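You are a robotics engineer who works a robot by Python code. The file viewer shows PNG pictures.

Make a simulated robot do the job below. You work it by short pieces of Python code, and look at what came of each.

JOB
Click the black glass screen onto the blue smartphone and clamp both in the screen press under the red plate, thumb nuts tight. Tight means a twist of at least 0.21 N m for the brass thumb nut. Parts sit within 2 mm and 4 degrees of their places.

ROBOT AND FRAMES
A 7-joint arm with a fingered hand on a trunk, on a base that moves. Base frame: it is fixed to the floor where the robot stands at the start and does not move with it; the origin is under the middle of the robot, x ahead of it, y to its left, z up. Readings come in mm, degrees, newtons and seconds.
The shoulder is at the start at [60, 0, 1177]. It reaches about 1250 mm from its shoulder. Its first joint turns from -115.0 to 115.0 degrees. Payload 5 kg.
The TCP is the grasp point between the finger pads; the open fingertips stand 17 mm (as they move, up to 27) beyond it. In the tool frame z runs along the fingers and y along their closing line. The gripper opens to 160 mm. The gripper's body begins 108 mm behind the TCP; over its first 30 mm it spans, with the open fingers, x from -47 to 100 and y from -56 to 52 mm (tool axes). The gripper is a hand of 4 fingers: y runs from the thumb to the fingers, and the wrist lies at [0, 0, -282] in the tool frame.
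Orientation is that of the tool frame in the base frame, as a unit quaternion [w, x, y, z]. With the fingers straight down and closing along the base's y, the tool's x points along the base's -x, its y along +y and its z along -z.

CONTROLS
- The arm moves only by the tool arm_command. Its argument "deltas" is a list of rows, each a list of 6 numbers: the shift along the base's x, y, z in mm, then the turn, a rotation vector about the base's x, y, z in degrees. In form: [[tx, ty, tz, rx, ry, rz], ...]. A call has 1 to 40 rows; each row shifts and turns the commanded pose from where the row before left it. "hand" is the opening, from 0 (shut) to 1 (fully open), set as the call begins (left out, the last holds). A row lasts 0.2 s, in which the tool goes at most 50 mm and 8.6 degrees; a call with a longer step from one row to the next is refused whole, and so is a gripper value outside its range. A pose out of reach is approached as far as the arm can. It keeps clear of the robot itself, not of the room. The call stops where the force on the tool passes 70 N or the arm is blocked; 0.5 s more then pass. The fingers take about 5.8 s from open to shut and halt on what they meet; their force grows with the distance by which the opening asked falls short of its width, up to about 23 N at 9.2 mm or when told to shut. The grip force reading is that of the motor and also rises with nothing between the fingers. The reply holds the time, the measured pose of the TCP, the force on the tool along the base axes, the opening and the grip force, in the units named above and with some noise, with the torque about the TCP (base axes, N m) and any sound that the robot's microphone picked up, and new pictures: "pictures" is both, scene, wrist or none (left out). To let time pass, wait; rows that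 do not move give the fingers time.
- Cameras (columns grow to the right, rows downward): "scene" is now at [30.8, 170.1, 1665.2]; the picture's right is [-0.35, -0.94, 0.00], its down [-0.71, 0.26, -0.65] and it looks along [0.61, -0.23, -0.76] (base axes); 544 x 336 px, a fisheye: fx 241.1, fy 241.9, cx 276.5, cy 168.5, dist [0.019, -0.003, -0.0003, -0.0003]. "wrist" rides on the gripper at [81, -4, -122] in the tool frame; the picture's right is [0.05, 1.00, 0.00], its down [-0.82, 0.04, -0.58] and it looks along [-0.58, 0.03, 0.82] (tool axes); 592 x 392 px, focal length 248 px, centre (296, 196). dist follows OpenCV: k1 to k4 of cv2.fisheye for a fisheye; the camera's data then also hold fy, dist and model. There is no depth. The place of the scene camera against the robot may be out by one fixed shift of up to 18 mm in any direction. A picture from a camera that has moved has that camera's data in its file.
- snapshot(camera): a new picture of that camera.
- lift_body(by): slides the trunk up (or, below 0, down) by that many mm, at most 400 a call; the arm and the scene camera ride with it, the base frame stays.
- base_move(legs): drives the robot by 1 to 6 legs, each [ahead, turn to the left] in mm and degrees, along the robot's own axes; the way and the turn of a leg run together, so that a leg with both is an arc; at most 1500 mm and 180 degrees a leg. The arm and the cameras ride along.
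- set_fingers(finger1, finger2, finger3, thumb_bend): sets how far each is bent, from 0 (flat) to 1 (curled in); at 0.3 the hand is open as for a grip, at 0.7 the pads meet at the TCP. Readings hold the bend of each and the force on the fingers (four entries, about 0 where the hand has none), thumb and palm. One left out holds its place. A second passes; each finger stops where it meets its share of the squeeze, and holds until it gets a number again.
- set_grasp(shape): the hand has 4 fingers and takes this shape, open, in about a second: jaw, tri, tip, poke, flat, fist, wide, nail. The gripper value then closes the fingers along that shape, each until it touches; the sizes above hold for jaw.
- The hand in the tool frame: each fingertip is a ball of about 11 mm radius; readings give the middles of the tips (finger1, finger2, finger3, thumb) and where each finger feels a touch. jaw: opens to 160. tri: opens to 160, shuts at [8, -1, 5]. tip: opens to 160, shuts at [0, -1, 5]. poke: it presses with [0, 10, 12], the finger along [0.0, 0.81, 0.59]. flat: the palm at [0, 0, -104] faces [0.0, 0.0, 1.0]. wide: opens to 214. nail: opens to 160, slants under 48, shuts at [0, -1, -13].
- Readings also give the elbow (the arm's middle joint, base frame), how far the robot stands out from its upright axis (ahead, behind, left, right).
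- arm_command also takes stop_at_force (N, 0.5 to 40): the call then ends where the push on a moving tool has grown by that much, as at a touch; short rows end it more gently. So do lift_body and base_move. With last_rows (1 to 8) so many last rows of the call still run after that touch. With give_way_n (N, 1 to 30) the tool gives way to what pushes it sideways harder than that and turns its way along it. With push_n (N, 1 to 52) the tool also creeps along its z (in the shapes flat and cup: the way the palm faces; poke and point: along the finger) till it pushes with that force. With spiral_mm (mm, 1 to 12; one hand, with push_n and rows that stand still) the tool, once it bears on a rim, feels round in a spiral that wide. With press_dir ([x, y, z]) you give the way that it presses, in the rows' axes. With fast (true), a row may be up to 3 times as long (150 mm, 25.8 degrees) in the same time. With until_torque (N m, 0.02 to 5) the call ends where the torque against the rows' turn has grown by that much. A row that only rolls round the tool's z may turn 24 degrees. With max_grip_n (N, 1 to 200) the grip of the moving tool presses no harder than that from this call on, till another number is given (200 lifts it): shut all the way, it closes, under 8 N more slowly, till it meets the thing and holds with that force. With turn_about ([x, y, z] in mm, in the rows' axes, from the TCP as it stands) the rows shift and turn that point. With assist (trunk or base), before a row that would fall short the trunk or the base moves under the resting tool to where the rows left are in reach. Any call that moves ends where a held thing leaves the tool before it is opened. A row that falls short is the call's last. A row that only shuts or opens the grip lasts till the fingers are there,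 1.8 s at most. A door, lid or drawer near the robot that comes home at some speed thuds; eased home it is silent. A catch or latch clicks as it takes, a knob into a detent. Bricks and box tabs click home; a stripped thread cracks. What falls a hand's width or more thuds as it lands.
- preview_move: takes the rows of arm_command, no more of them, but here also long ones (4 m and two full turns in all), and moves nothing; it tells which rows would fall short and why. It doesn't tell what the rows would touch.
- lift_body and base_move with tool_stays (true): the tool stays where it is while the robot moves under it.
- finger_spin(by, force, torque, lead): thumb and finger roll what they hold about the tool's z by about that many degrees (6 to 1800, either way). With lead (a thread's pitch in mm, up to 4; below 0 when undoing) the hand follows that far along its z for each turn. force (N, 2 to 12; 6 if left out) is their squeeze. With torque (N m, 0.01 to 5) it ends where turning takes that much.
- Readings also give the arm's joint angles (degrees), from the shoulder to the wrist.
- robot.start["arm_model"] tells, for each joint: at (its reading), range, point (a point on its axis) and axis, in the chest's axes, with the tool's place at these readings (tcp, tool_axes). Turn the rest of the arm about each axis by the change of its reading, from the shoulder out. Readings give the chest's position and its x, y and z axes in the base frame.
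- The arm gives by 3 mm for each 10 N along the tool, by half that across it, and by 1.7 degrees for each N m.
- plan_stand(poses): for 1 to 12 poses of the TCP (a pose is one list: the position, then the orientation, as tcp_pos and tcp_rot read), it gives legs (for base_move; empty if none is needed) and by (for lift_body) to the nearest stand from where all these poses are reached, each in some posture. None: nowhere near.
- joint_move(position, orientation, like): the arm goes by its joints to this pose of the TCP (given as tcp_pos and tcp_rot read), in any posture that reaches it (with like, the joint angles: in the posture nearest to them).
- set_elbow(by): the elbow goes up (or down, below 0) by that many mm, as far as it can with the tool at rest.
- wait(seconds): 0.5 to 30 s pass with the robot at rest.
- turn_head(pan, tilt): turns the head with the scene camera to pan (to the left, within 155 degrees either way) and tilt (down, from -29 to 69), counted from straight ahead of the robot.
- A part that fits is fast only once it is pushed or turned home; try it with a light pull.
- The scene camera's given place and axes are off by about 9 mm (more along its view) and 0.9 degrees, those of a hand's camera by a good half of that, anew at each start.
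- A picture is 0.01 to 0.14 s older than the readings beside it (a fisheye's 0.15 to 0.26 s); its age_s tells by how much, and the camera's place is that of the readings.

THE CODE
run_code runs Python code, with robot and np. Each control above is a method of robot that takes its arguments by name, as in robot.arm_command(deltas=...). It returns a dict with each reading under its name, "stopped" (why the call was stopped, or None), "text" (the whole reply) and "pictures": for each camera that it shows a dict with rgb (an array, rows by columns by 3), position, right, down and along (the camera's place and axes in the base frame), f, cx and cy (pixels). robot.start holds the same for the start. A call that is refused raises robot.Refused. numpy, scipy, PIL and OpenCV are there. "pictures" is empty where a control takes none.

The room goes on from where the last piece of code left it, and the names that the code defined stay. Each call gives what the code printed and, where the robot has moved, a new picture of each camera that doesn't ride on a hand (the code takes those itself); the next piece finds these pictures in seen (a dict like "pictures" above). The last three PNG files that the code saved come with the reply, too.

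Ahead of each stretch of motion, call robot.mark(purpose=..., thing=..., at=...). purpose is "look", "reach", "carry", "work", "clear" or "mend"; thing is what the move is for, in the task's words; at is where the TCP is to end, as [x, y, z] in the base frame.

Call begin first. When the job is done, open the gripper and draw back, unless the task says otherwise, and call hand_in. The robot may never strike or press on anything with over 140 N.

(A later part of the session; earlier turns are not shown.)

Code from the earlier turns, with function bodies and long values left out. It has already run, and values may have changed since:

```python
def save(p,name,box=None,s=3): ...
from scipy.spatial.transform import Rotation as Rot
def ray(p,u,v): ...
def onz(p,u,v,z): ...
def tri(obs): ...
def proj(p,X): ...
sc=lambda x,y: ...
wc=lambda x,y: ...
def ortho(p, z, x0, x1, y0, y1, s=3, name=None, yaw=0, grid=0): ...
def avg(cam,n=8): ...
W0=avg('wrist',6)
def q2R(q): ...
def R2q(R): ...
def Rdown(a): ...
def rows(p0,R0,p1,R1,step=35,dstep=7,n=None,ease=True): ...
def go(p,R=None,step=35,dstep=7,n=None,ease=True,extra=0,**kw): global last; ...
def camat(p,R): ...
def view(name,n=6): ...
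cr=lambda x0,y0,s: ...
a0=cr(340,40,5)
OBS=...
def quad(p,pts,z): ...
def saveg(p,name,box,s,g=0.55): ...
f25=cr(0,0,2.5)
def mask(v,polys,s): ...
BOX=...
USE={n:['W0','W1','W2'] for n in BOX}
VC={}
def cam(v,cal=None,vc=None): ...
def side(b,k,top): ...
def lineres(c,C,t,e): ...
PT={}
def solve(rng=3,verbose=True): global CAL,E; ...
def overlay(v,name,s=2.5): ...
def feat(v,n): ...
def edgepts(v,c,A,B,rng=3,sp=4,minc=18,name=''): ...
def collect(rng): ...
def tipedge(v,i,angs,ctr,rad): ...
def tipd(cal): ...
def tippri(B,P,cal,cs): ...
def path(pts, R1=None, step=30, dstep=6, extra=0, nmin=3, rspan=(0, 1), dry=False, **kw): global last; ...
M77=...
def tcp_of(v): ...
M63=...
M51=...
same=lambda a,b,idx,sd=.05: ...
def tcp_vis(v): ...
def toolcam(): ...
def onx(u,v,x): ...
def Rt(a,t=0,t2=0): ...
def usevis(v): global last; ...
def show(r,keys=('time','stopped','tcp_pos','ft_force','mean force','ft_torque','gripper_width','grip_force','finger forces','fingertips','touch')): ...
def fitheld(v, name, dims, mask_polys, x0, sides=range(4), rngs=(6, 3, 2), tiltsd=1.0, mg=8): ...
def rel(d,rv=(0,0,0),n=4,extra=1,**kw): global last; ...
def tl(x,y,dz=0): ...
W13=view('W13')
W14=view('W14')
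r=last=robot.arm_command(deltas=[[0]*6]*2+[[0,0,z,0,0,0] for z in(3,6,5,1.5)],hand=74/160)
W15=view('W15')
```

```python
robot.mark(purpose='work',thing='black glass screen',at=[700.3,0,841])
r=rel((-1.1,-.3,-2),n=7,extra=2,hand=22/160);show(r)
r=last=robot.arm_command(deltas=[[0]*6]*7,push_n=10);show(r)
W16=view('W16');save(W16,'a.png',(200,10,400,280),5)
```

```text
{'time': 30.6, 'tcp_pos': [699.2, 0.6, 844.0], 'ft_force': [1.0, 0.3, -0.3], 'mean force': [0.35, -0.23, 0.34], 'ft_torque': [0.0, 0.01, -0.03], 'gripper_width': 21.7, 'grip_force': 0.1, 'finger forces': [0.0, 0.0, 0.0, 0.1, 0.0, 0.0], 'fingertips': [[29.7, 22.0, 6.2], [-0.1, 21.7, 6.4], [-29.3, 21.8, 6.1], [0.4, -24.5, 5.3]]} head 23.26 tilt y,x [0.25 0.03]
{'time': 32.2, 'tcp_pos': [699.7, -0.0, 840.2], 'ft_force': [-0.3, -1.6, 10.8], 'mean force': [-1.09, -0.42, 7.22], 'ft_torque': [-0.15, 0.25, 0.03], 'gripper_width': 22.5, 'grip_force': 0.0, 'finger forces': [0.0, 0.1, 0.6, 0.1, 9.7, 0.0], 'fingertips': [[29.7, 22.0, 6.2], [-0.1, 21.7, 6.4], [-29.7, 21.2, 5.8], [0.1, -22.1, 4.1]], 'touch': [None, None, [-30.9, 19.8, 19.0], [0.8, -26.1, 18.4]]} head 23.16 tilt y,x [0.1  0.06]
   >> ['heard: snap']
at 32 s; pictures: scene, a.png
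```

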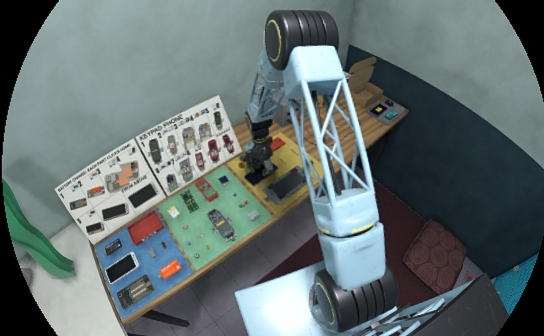

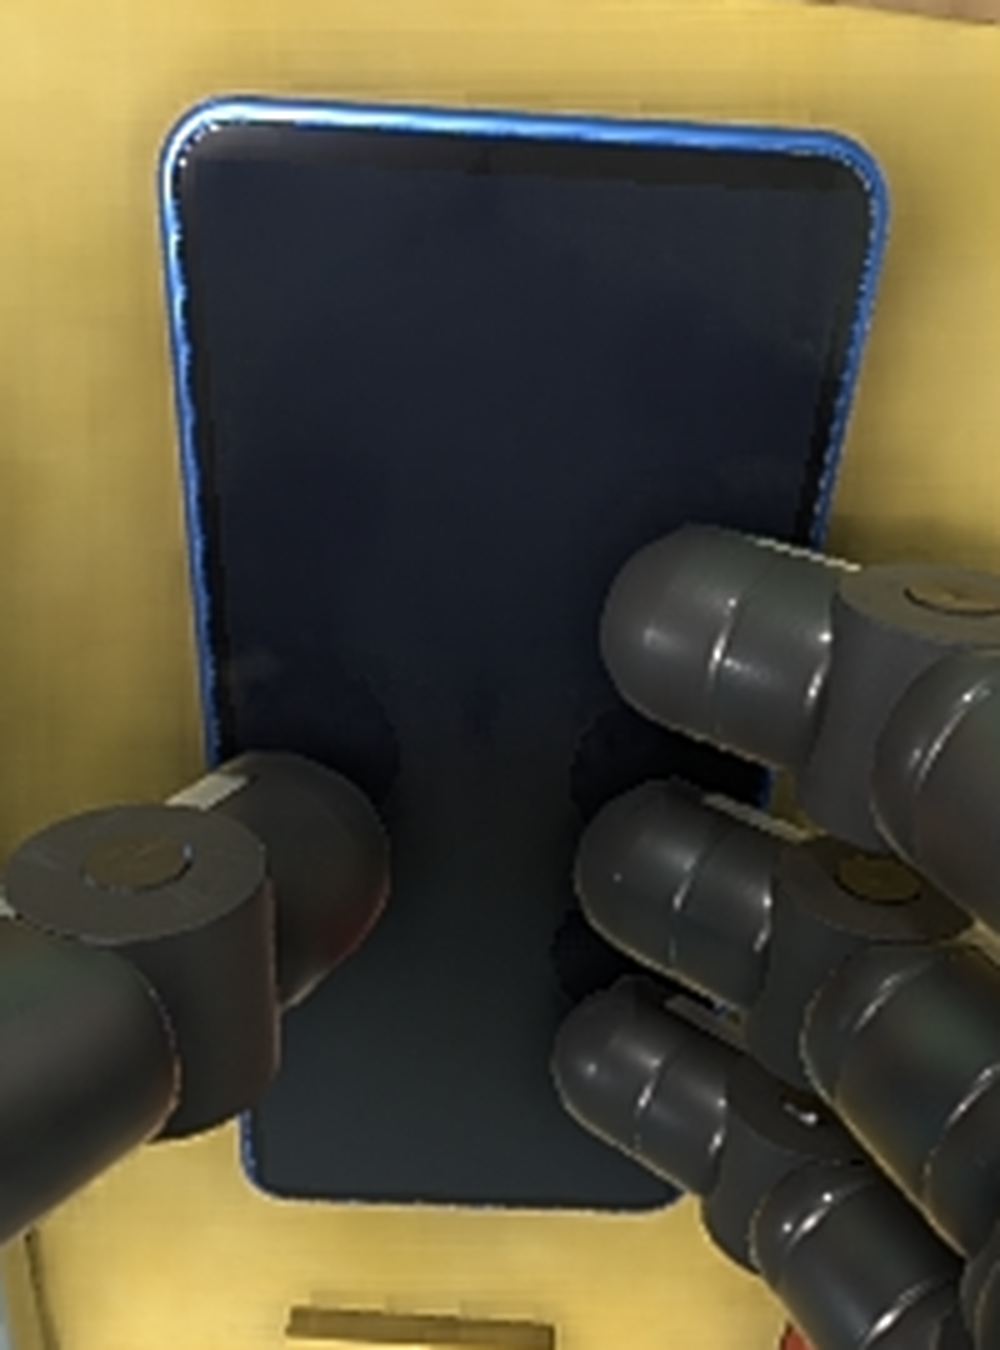

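```python
M=q2R(last['tcp_rot']).as_matrix()
r=rel((0,0,0),M[:,0]*0.9,n=2,extra=3,push_n=14);show(r)
r=rel((.8,.3,8),n=3,extra=0);show(r)
W17=view('W17');save(W17,'a.png',(200,10,400,280),5)
```

```text
{'time': 33.4, 'tcp_pos': [698.2, 0.3, 840.3], 'ft_force': [0.5, -0.5, 14.8], 'mean force': [-0.53, -0.77, 13.89], 'ft_torque': [-0.05, 0.24, -0.04], 'gripper_width': 22.3, 'grip_force': 0.1, 'finger forces': [2.0, 1.6, 0.6, 0.0, 11.1, 0.1], 'fingertips': [[29.8, 20.8, 6.3], [-0.4, 21.0, 5.8], [-30.0, 21.9, 5.5], [0.5, -23.4, 4.2]], 'touch': [[31.3, 19.6, 17.5], [1.4, 18.8, 18.9], [-29.1, 20.3, 18.0], [1.0, -26.8, 19.1]]} head 23.26 tilt y,x [-0.51 -0.06]
{'time': 34.5, 'tcp_pos': [700.1, 1.5, 842.0], 'ft_force': [-0.1, 0.2, 0.5], 'ft_torque': [0.02, 0.01, 0.0], 'gripper_width': 21.7, 'grip_force': 0.1, 'finger forces': [0.1, 0.0, 0.0, 0.0, 0.0, 0.0], 'fingertips': [[29.2, 22.3, 7.0], [-0.4, 21.0, 5.8], [-30.0, 21.9, 5.5], [0.5, -23.4, 4.2]]} head 23.16 tilt y,x [-0.19 -0.13]
at 34 s; pictures: scene, a.png
```

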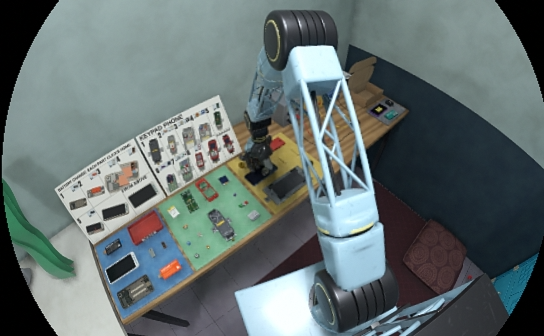

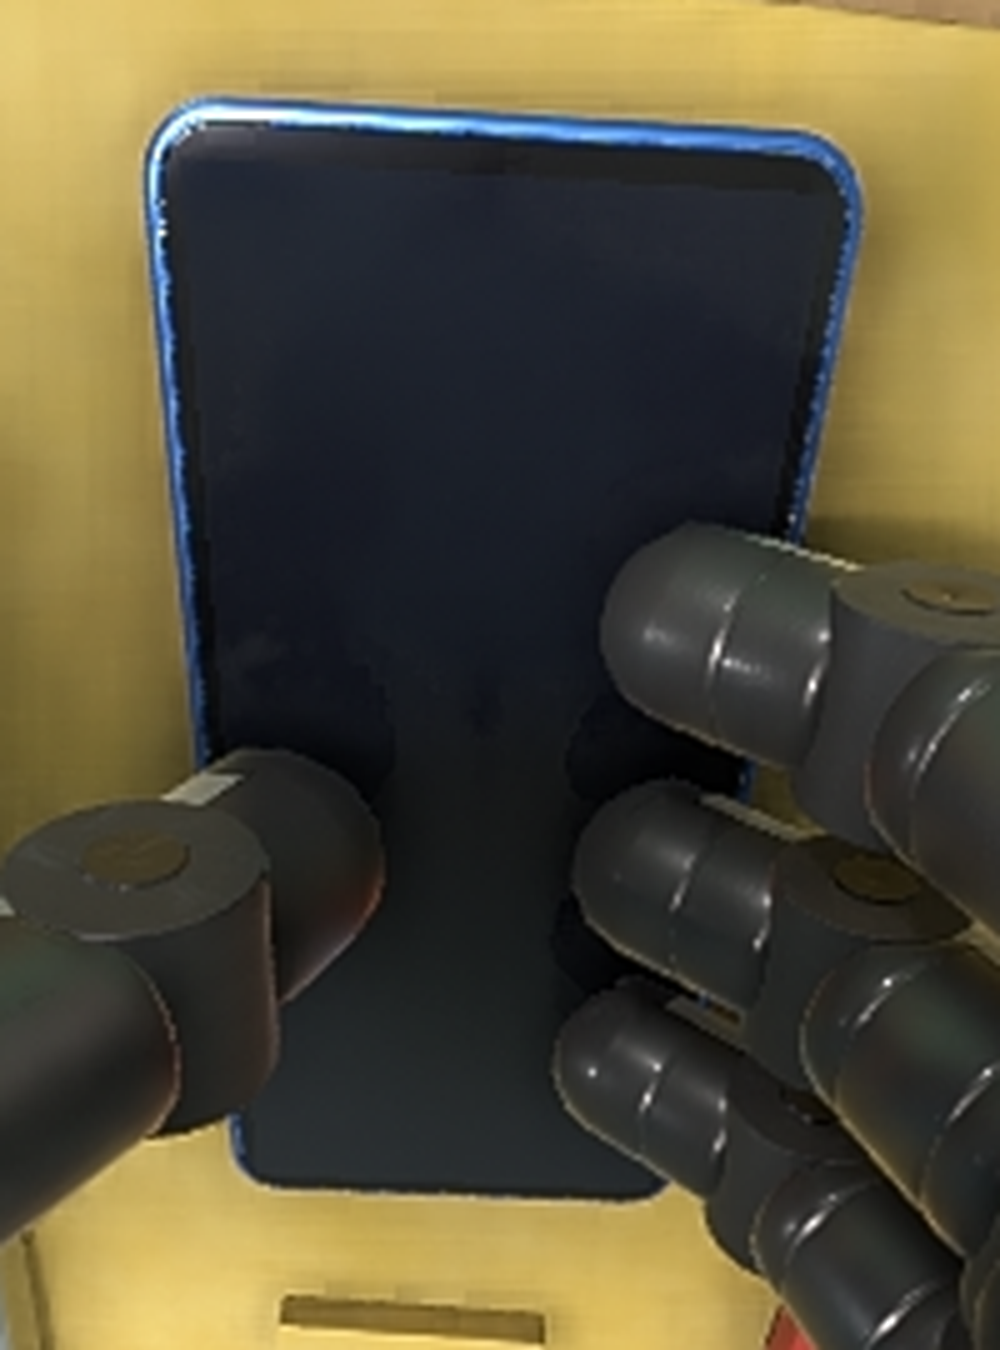

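```python
M22=[[(90,980),(200,640),(400,490),(610,420),(680,420),(700,470),(640,600),(480,700),(500,980)],[(920,980),(920,700),(775,570),(780,460),(798,335),(850,285),(1060,320),(1340,460),(1480,680),(1480,980)]]
mask('W15',M77+[[(570,65),(930,85),(842,620),(610,620)],[(0,200),(200,165),(210,210),(0,260)],[(420,760),(515,760),(505,830),(420,830)],[(120,95),(260,105),(260,140),(120,130)]],2.5)
for n in('mat','red','press','pad'): USE[n]=USE[n]+['W15']
OBS['pFR']['W15']=f25(513,734);OBS['pFL']['W15']=f25(408,150);OBS['holeR']['W15']=f25(908,815);OBS['nutB']['W15']=f25(1151,292);OBS['nutA']['W15']=f25(462,809)
OBS['studLt']={'W0':a0(1217,381),'W15':f25(18,232)}
solve(4,False);solve(2.5,False)
print(BOX['pad'],BOX['press'],BOX['red'],PT['studLt'],PT['studRt'],PT['nutA'],PT['nutB'])
h=fitheld('W17','phone',BOX['phone'][3:5],M22,[700,0,23.3,821,0,0],tiltsd=.1,mg=10);p,T=tcp_vis('W17');off=T.T@(np.array([h[0],h[1],h[3]])-p);print(p,off,h[2]-np.degrees(np.arctan2(T[1,1],T[0,1])))
```

```text
[600.24 -90.26  20.31  71.8  149.61 818.12 818.12] [600.32 -90.26  20.44  98.33 208.27 809.   818.01] [831.05 -67.14  20.41  58.04 208.01 807.05 817.59] [568.01  -4.68 855.94] [ 631.13 -176.37  855.72] [ 676.27 -234.83  818.68] [775.08  72.47 818.91]
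phone W17 x,y,head,z,tiltu,tiltv [700.35   0.53  23.04 820.75  -0.01   0.21] sd [0.1  0.06 0.12 0.12 0.1  0.1 ] cost 4.4 [14, 27, 28, 16]
[701.43   1.29 842.54] [-0.23 -1.31 21.78] -0.2367348232456301
at 34 s; pictures: none, as the robot has not moved
```

```python
robot.mark(purpose='reach',thing='blue smartphone',at=[701.4,1.2,827])
usevis('W17');M=q2R(last['tcp_rot']).as_matrix()
rv=np.degrees((Rt(23.2,.6)*q2R(last['tcp_rot']).inv()).as_rotvec())
D=[[0,0,.1]+list(rv/9)]*9+[[0,0,z,0,0,0] for z in(-1,-3,-4,-4,-3,-1.7,0)]
r=last=robot.arm_command(deltas=D,hand=80/160);show(r)
W18=view('W18');h=fitheld('W18','phone',BOX['phone'][3:5],M77,[700,0,23.3,821,0,0],tiltsd=.1,mg=10);p,T=tcp_vis('W18');off=T.T@(np.array([h[0],h[1],h[3]])-p);print(p,off,h[2]-np.degrees(np.arctan2(T[1,1],T[0,1])))
if max(r['finger forces'])<.5 and 4.5<off[2]<7.3:
    r=last=robot.arm_command(deltas=[[0]*6]*6,hand=0.35,max_grip_n=12);show(r)
W19=view('W19');save(W19,'a.png',None,2)
```

```text
{'time': 37.9, 'tcp_pos': [700.3, 0.4, 826.9], 'ft_force': [-0.8, 0.3, 0.3], 'ft_torque': [0.01, 0.0, 0.04], 'gripper_width': 78.8, 'grip_force': 0.1, 'finger forces': [0.0, 0.1, 0.0, 0.0, 0.0, 0.0], 'fingertips': [[29.0, 49.8, 6.7], [-0.6, 50.0, 6.0], [-30.8, 50.0, 5.9], [-0.2, -51.7, 3.2]]} head 23.16 tilt y,x [0.19 0.13]
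phone W18 x,y,head,z,tiltu,tiltv [700.5    0.06  23.29 820.25   0.     0.18] sd [0.06 0.04 0.07 0.12 0.1  0.1 ] cost 14.4 [41, 31, 47, 17]
[700.33   0.78 826.37] [-0.75 -0.16  6.12] -0.013895065656878813
{'time': 39.9, 'tcp_pos': [700.4, 0.5, 827.2], 'ft_force': [0.6, -0.1, 1.0], 'mean force': [0.06, 0.05, 0.63], 'ft_torque': [-0.03, 0.05, -0.01], 'gripper_width': 66.8, 'grip_force': 12.0, 'finger forces': [3.9, 3.8, 3.9, 0.0, 11.2, 0.0], 'fingertips': [[30.5, 43.8, 6.7], [0.8, 43.3, 5.9], [-29.7, 44.4, 5.7], [-0.2, -46.2, 4.0]], 'touch': [[29.5, 35.5, 6.6], [-0.5, 36.5, 7.0], [-30.4, 35.2, 7.3], [-0.1, -35.9, 6.9]]} head 23.16 tilt y,x [0.13 0.22]
at 40 s; pictures: scene, a.png
```

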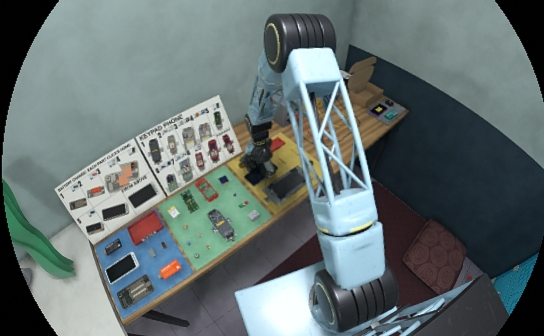

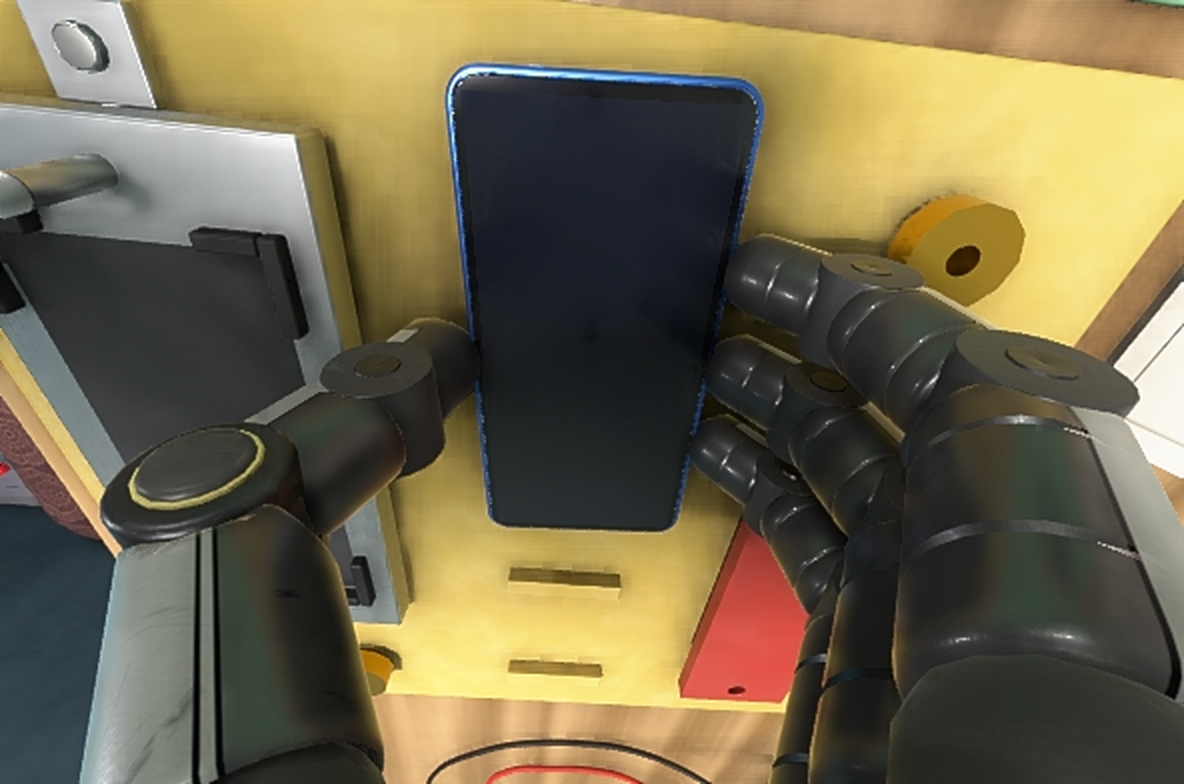

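```python
robot.mark(purpose='carry',thing='blue smartphone with screen',at=[600.3,-89.6,838])
Q,D=path([(699,-3,858),(672,-45,884),(612,-85,876),(600.3,-89.6,858),(600.3,-89.6,847)],Rt(20.35,.2),step=26,dry=True);print(Q.round(0).tolist())
r=path([(699,-3,858),(672,-45,884),(612,-85,876),(600.3,-89.6,858),(600.3,-89.6,847)],Rt(20.35,.2),step=26,extra=2);show(r)
W20=view('W20');save(W20,'a.png',None,2.5)
```

```text
[[700.0, 0.0, 827.0], [700.0, 0.0, 834.0], [700.0, -1.0, 846.0], [699.0, -3.0, 859.0], [693.0, -15.0, 872.0], [680.0, -34.0, 882.0], [666.0, -51.0, 884.0], [646.0, -66.0, 882.0], [627.0, -78.0, 880.0], [612.0, -85.0, 876.0], [602.0, -89.0, 864.0], [600.0, -90.0, 853.0], [600.0, -90.0, 847.0]]
{'time': 41.0, 'stopped': 'stopped in row 4: the held thing left the tool; the commanded pose is now the measured one', 'tcp_pos': [695.3, -7.0, 862.6], 'ft_force': [0.8, -0.2, -0.1], 'ft_torque': [-0.01, 0.03, -0.01], 'gripper_width': 53.9, 'grip_force': 0.0, 'finger forces': [0.0, 0.1, 0.0, 0.1, 0.1, 0.0], 'fingertips': [[30.4, 38.2, 5.4], [-0.3, 38.3, 7.0], [-30.4, 38.2, 5.8], [-0.4, -39.6, 3.4]]} head 22.75 tilt y,x [0.19 0.13]
at 41 s; pictures: scene, a.png
```

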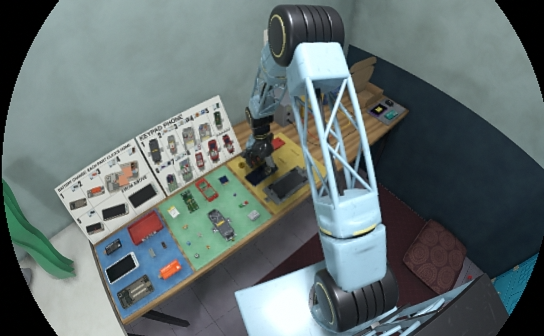

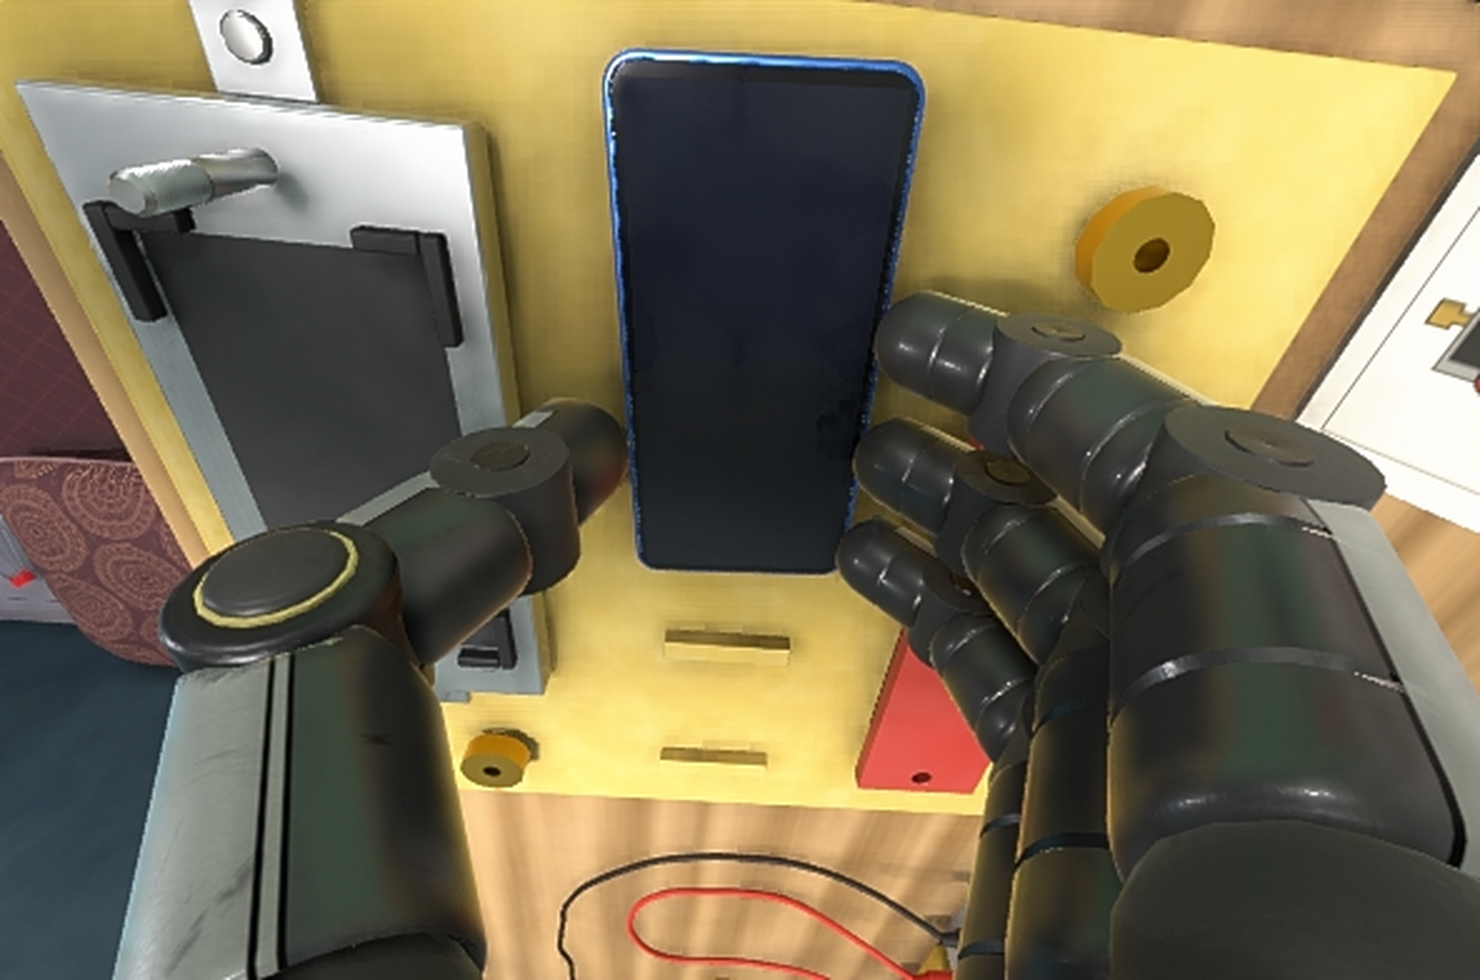

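```python
print(r['text'])
mask('W20',M51+[[(105,170),(270,140),(285,185),(125,222)],[(455,725),(540,725),(540,800),(455,800)],[(200,75),(330,85),(330,120),(200,110)]],2.5)
for n in('mat','red','press','pad'): USE[n]=USE[n]+['W20']
OBS['pFR']['W20']=f25(543,694);OBS['pFL']['W20']=f25(464,126);OBS['holeR']['W20']=f25(921,777);OBS['nutB']['W20']=f25(1151,256);OBS['nutA']['W20']=f25(491,771);OBS['studLt']['W20']=f25(126,195)
solve(4,False);solve(2.5,False)
print(BOX['pad'],BOX['press'],BOX['red'],PT['studLt'],PT['studRt'],PT['nutA'],PT['nutB'],VC['W20'])
h=fitheld('W20','phone',BOX['phone'][3:5],M51,[700,0,23.3,821,0,0],tiltsd=1,mg=10);print(tcp_vis('W20')[0])
h19=fitheld('W19','phone',BOX['phone'][3:5],M63,[700,0,23.3,821,0,0],tiltsd=1,mg=10);p,T=tcp_vis('W19');print(p,T.T@(np.array([h19[0],h19[1],h19[3]])-p))
save(W20,'a.png',(225,10,385,280),5);save(W0,'b.png',(520,140,580,200),16)
```

```text
time: 41.0
tcp_pos: [695.3, -7.0, 862.6]
tcp_rot: [0.0, 0.554, 0.833, 0.002]
ft_force: [0.8, -0.2, -0.1]
ft_torque: [-0.01, 0.03, -0.01]
gripper_width: 53.9
grip_force: 0.0
shape: jaw
bend: [0.56, 0.56, 0.56, 0.57]
finger forces: [0.0, 0.1, 0.0, 0.1, 0.1, 0.0]
fingertips: [[30.4, 38.2, 5.4], [-0.3, 38.3, 7.0], [-30.4, 38.2, 5.8], [-0.4, -39.6, 3.4]]
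joint angles: [4.6, 42.4, 5.0, 107.6, -6.2, 30.0, -18.3]
elbow: [428.1, -25.2, 1518.0]
joints allow a turn about the tool's z of: [250.0, -200.0]
trunk travel left (down, up): [-532.0, 458.0]
robot x, y, heading: [2.7, 3.0, -0.1]
stands out: [788.0, 310.0, 350.0, 350.0]
chest position: [-0.7, 0.0, 1180.5]
chest axes: [[1.0, 0.0, 0.0003], [0.0, 1.0, -0.0005], [-0.0003, 0.0005, 1.0]]
head pan, tilt: [-20.3, 49.7]
stopped in row 4: the held thing left the tool; the commanded pose is now the measured one
[600.05 -90.33  20.33  71.83 149.65 818.1  818.1 ] [600.1  -90.33  20.45  98.39 208.34 809.   817.96] [830.89 -67.05  20.46  58.09 208.04 807.09 817.54] [567.64  -4.72 855.87] [ 631.   -176.45  855.71] [ 676.   -234.9   818.67] [774.79  72.52 818.94] [ 0.63 -0.39  0.22  0.04 -0.08  0.1 ]
phone W20 x,y,head,z,tiltu,tiltv [696.61  -1.18  23.27 821.53  -0.15   0.47] sd [0.09 0.06 0.09 0.16 0.5  0.14] cost 3.3 [19, 25, 34, 15]
[696.26  -6.11 862.85]
phone W19 x,y,head,z,tiltu,tiltv [700.23   0.08  23.29 820.26  -0.21   0.23] sd [0.08 0.05 0.08 0.11 0.38 0.09] cost 8.5 [19, 30, 37, 17]
[700.33   0.91 826.76] [-0.73 -0.44  6.49]
at 41 s; pictures: a.png, b.png
```

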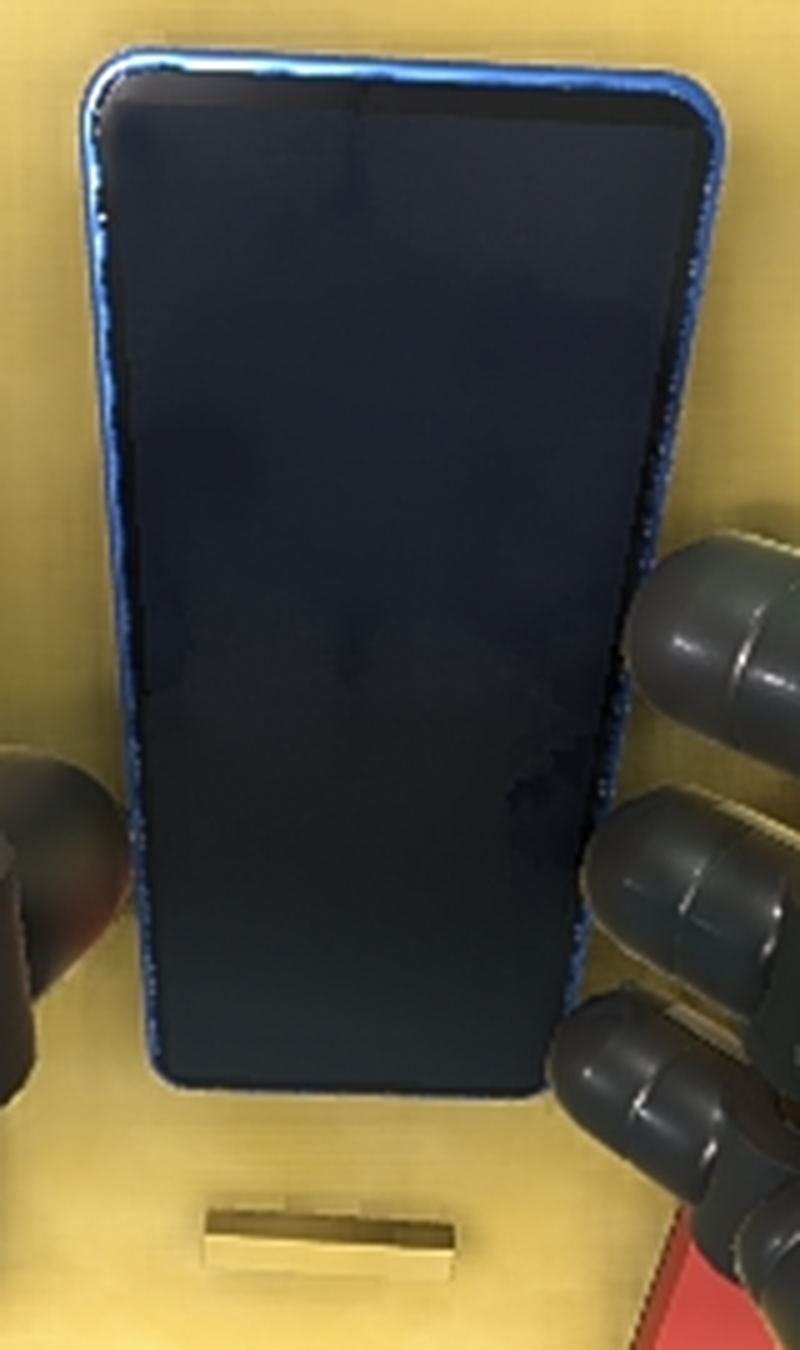

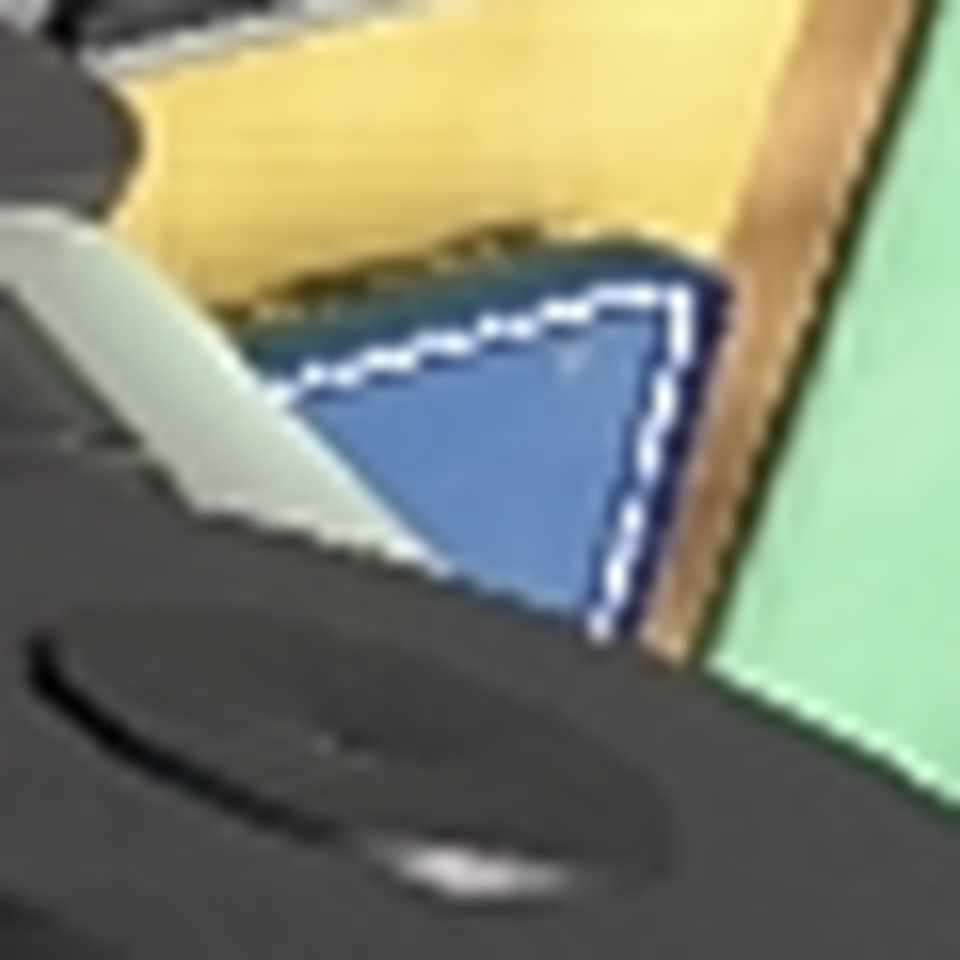

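```python
c3=cam('W3');k=cr(0,40,7)
b=onz(c3,*k(986,522),818);print(b,[(z,onz(c3,*k(950,546),z).round(1).tolist()) for z in(821,822,823,824,825)])
def pf(P):
    b=BOX['pad'];a=np.radians(b[2]);d=np.array(P)[:2]-b[:2];return np.array([d@[np.cos(a),np.sin(a)],d@[-np.sin(a),np.cos(a)]])
print(pf(b),pf(onz(c3,*k(780,470),818)),pf(onz(c3,*k(735,130),823)),pf(PT['studLt']),pf(PT['studRt']))
usevis('W20')
robot.mark(purpose='mend',thing='blue smartphone',at=[697,-1,824])
r=path([(697.1,-1.0,846),(697.1,-1.0,824.2)],Rt(23.3,1.5),step=6,rspan=(0,.5),extra=1,hand=80/160);show(r)
W21=view('W21');h=fitheld('W21','phone',BOX['phone'][3:5],M77,[697,-1,23.3,821,0,0],tiltsd=.1,mg=10);p,T=tcp_vis('W21');off=T.T@(np.array([h[0],h[1],h[3]])-p);print(p,off,h[2]-np.degrees(np.arctan2(T[1,1],T[0,1])))
if max(r['finger forces'])<2 and off[2]<4.6:
    r=last=robot.arm_command(deltas=[[0]*6]*5,hand=0.35,max_grip_n=12);show(r)
    robot.mark(purpose='carry',thing='blue smartphone with screen',at=[600.3,-89.6,837])
    r=last=robot.arm_command(deltas=[[0,0,z,0,0,0] for z in(1.5,3,3.5)]+[[0]*6]*3);show(r)
W22=view('W22');save(W22,'a.png',None,2)
```

```text
[ 666.47 -151.48  818.  ] [(821, [665.2, -152.9, 821.0]), (822, [665.7, -152.4, 822.0]), (823, [666.3, -151.9, 823.0]), (824, [666.8, -151.4, 824.0]), (825, [667.3, -150.9, 825.0])]
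[ 41.05 -80.41] [ 26.43 -76.01] [ 37.21 -52.34] [-0.65 91.54] [ -0.89 -91.51]
{'time': 43.5, 'tcp_pos': [698.2, -1.0, 823.7], 'ft_force': [-0.3, 0.3, 0.1], 'ft_torque': [0.0, 0.02, 0.0], 'gripper_width': 79.6, 'grip_force': 0.1, 'finger forces': [0.0, 0.0, 0.0, 0.0, 0.0, 0.0], 'fingertips': [[29.6, 50.1, 6.5], [-0.7, 49.4, 6.7], [-30.4, 50.2, 6.4], [0.0, -52.1, 4.2]]} head 23.0 tilt y,x [ 1.11 -0.23]
phone W21 x,y,head,z,tiltu,tiltv [695.5   -2.46  23.32 820.54   0.     0.26] sd [0.06 0.04 0.07 0.11 0.1  0.09] cost 15.9 [34, 32, 44, 17]
[696.19  -2.13 823.22] [-0.03 -0.83  2.67] 0.30735631407647546
{'time': 45.3, 'tcp_pos': [698.3, -1.0, 823.4], 'ft_force': [-0.5, 0.0, -0.7], 'mean force': [-0.12, -0.13, -0.12], 'ft_torque': [0.02, 0.07, 0.01], 'gripper_width': 67.5, 'grip_force': 11.6, 'finger forces': [3.2, 3.8, 3.8, 0.1, 11.3, 0.0], 'fingertips': [[30.3, 45.4, 6.2], [-0.1, 45.3, 5.5], [-30.3, 45.1, 6.1], [0.0, -46.2, 4.2]], 'touch': [[30.5, 35.6, 6.3], [-0.1, 36.0, 6.0], [-29.6, 36.2, 5.3], [0.2, -36.7, 4.3]]} head 23.0 tilt y,x [ 1.11 -0.23]
{'time': 46.6, 'tcp_pos': [696.7, -1.7, 831.7], 'ft_force': [0.0, -0.7, -2.1], 'mean force': [-0.29, -0.13, -1.78], 'ft_torque': [0.0, -0.01, -0.02], 'gripper_width': 67.4, 'grip_force': 11.9, 'finger forces': [3.3, 3.8, 3.8, 0.1, 10.8, 0.0], 'fingertips': [[30.3, 45.4, 6.2], [-0.1, 45.3, 5.5], [-30.3, 45.1, 6.1], [0.0, -46.2, 4.2]], 'touch': [[29.8, 36.2, 6.5], [-0.5, 35.9, 6.0], [-30.7, 35.5, 6.2], [0.9, -36.2, 3.5]]} head 23.0 tilt y,x [ 1.11 -0.23]
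at 47 s; pictures: scene, a.png
```

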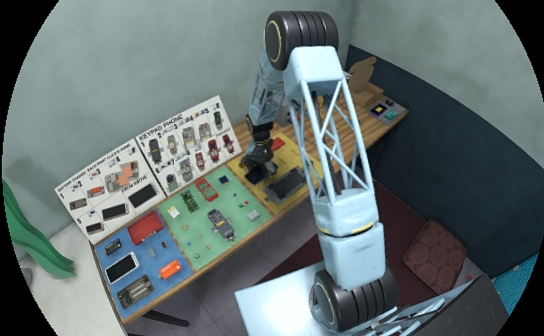

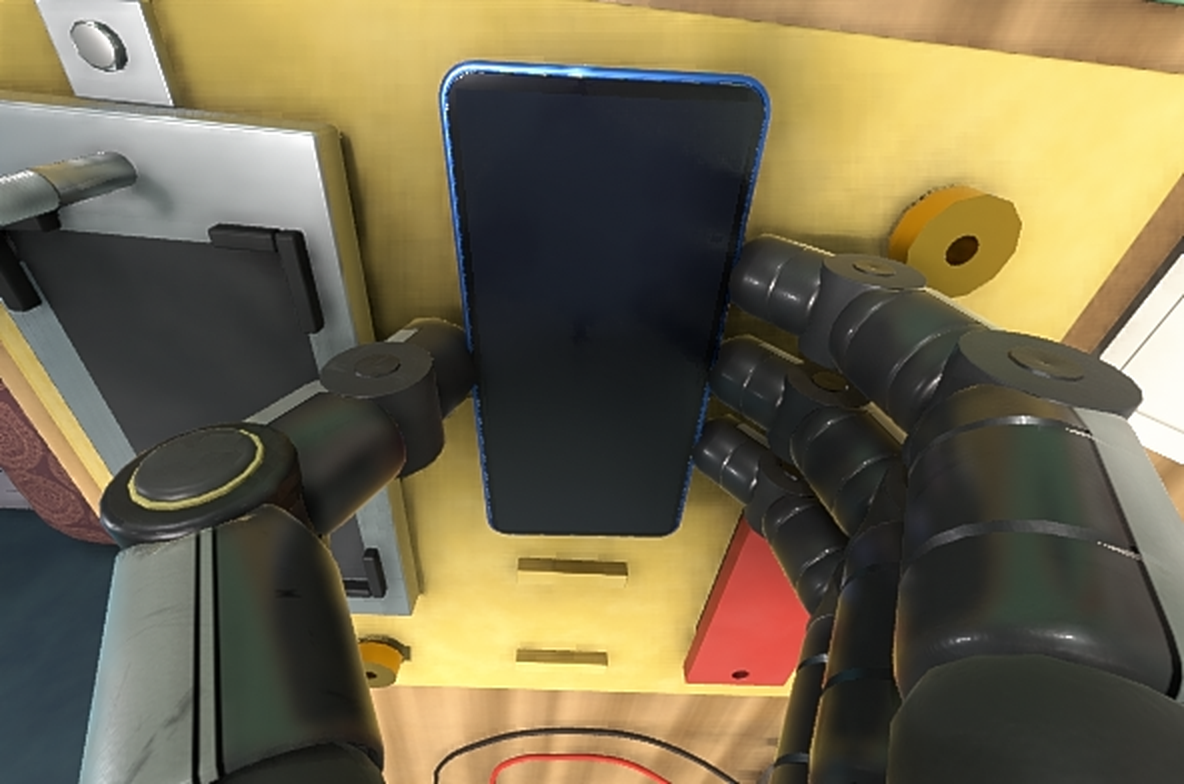

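```python
h22=fitheld('W22','phone',BOX['phone'][3:5],M63,[697,-1,23.3,828,0,0],tiltsd=1,mg=10);p,T=tcp_vis('W22');offP=T.T@(np.array([h22[0],h22[1],h22[3]])-p);dh=h22[2]-np.degrees(np.arctan2(T[1,1],T[0,1]));print(p,offP,dh)
usevis('W22')
R1=Rot.from_euler('z',20.35-h22[2],degrees=True)*q2R(last['tcp_rot']);t=np.array([599.9,-90.4,0])-R1.apply(offP)
r=path([(695,-5,860),(670,-45,881),(612,-86,874),(t[0],t[1],858),(t[0],t[1],843)],R1,step=22,extra=2);show(r)
W23=view('W23');save(W23,'a.png',None,2.5)
```

```text
phone W22 x,y,head,z,tiltu,tiltv [696.78  -2.2   23.35 829.7   -0.2    0.37] sd [0.08 0.05 0.07 0.1  0.38 0.09] cost 8.4 [18, 32, 37, 17]
[696.78  -2.13 832.1 ] [-0.06 -0.08  2.4 ] 0.20007680432266284
{'time': 49.7, 'tcp_pos': [599.7, -88.4, 842.4], 'ft_force': [0.4, 0.4, -1.5], 'mean force': [0.28, -0.01, -1.52], 'ft_torque': [0.02, 0.0, 0.02], 'gripper_width': 67.4, 'grip_force': 11.9, 'finger forces': [3.3, 3.7, 3.7, 0.0, 10.9, 0.0], 'fingertips': [[30.3, 45.4, 6.2], [-0.1, 45.3, 5.5], [-30.3, 45.1, 6.1], [0.0, -46.2, 4.2]], 'touch': [[30.5, 35.7, 6.0], [0.4, 35.5, 5.6], [-30.6, 36.2, 6.3], [-0.4, -36.0, 3.6]]} head 20.2 tilt y,x [1.17 0.12]
at 50 s; pictures: scene, a.png
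```

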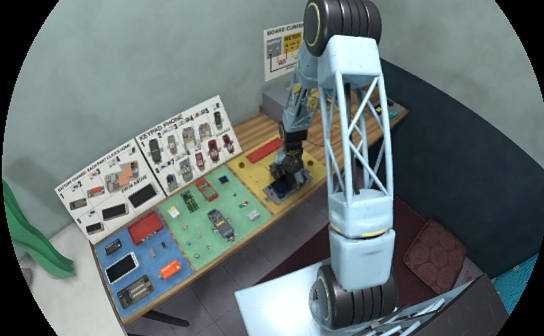

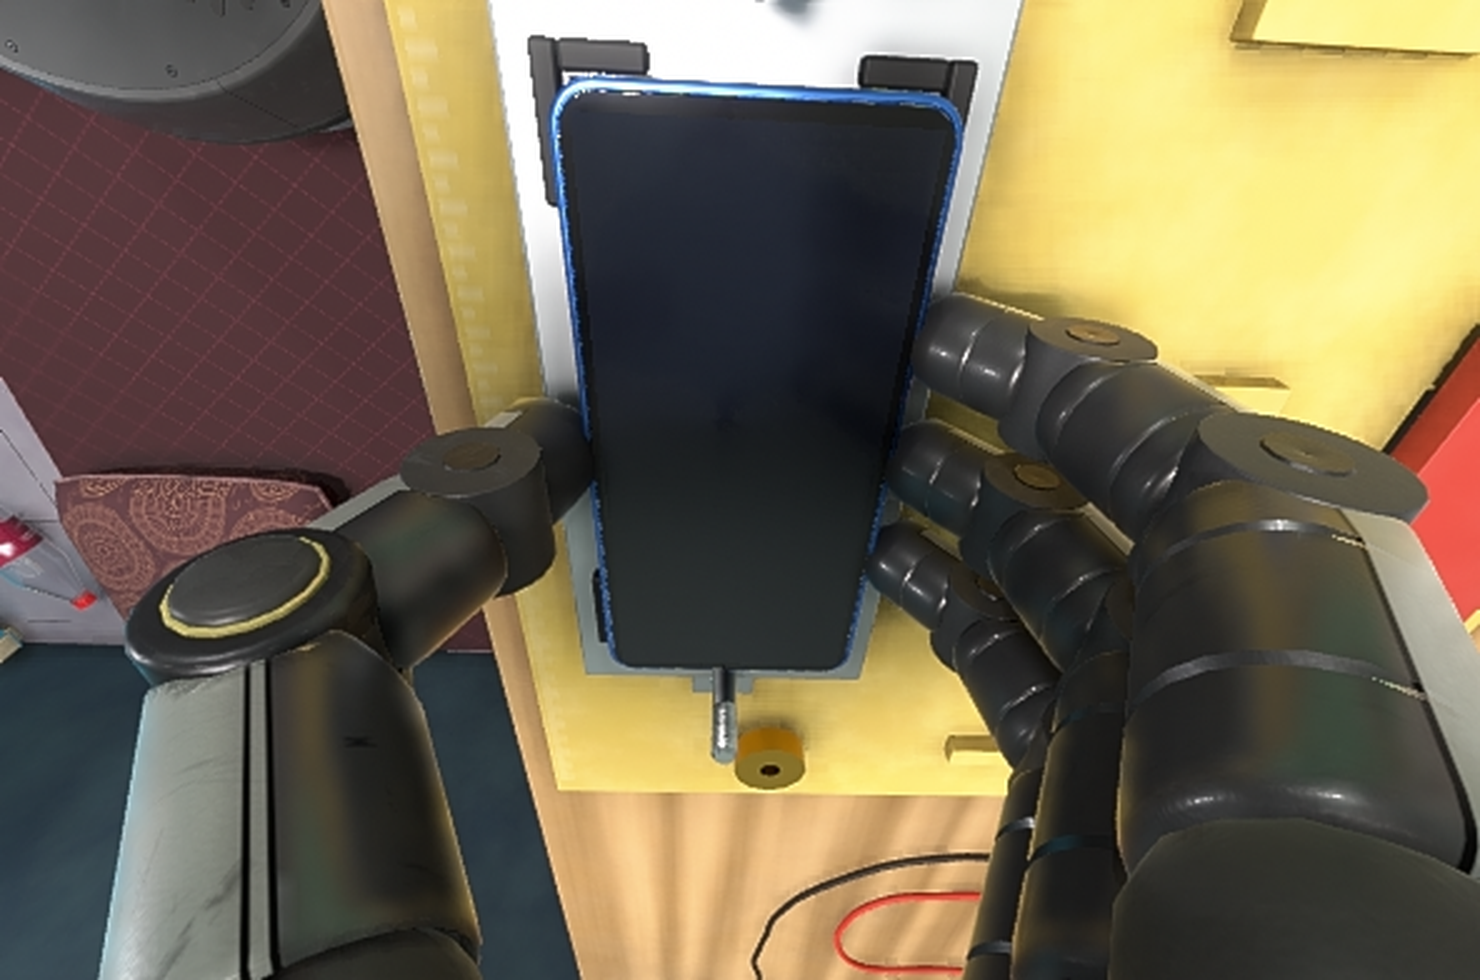

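```python
PHM=[(525,30),(982,55),(860,672),(595,672)]
mask('W23',M63+[[(548,75),(968,90),(850,668),(608,668)],[(690,660),(755,660),(810,740),(810,795),(705,795)]],2.5)
for n in('mat','press'): USE[n]=USE[n]+['W23']
OBS['pFR']['W23']=f25(861,679);OBS['pNR']['W23']=f25(587,674);OBS['nutA']['W23']=f25(770,770);OBS['studRt']['W23']=f25(723,757)
solve(4,False);solve(2.5,False);overlay('W23','c.png')
print(BOX['pad'],BOX['press'],PT['studLt'],PT['studRt'],PT['nutA'],VC['W23'])
h=fitheld('W23','phone',BOX['phone'][3:5],M63,[600,-90,20.3,840,0,0],tiltsd=.3,mg=10);p,T=tcp_vis('W23');print(p,pf(h[:2]),pf(p+T@offP),np.degrees(np.arctan2(T[1,1],T[0,1]))+dh)
c=cam('W23')
for q in[(529,36),(977,63),(649,44),(861,57),(553,38),(953,61),(600,70),(900,87)]: print(pf(onz(c,*f25(*q),823.3)))
save(W23,'a.png',(200,0,400,100),7)
```

```text
[600.15 -90.36  20.33  71.8  149.59 818.1  818.1 ] [600.13 -90.35  20.42  98.   208.23 809.   818.02] [567.73  -4.77 855.87] [ 631.54 -176.05  856.19] [ 676.13 -234.85  818.65] [-0.31  0.02  0.15  0.08  0.02 -0.07]
phone W23 x,y,head,z,tiltu,tiltv [600.42 -88.95  20.4  841.53  -0.03  -0.51] sd [0.06 0.04 0.06 0.11 0.22 0.09] cost 7.0 [18, 31, 37, 12]
[600.46 -88.77 843.06] [0.75 1.22] [0.81 1.33] 20.4397539607997
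[-41.32  80.93]
[41.48 80.79]
[-19.59  80.78]
[19.62 80.68]
[-37.01  80.84]
[36.9  80.89]
[-28.87  76.4 ]
[27.79 76.39]
at 50 s; pictures: c.png, a.png
```

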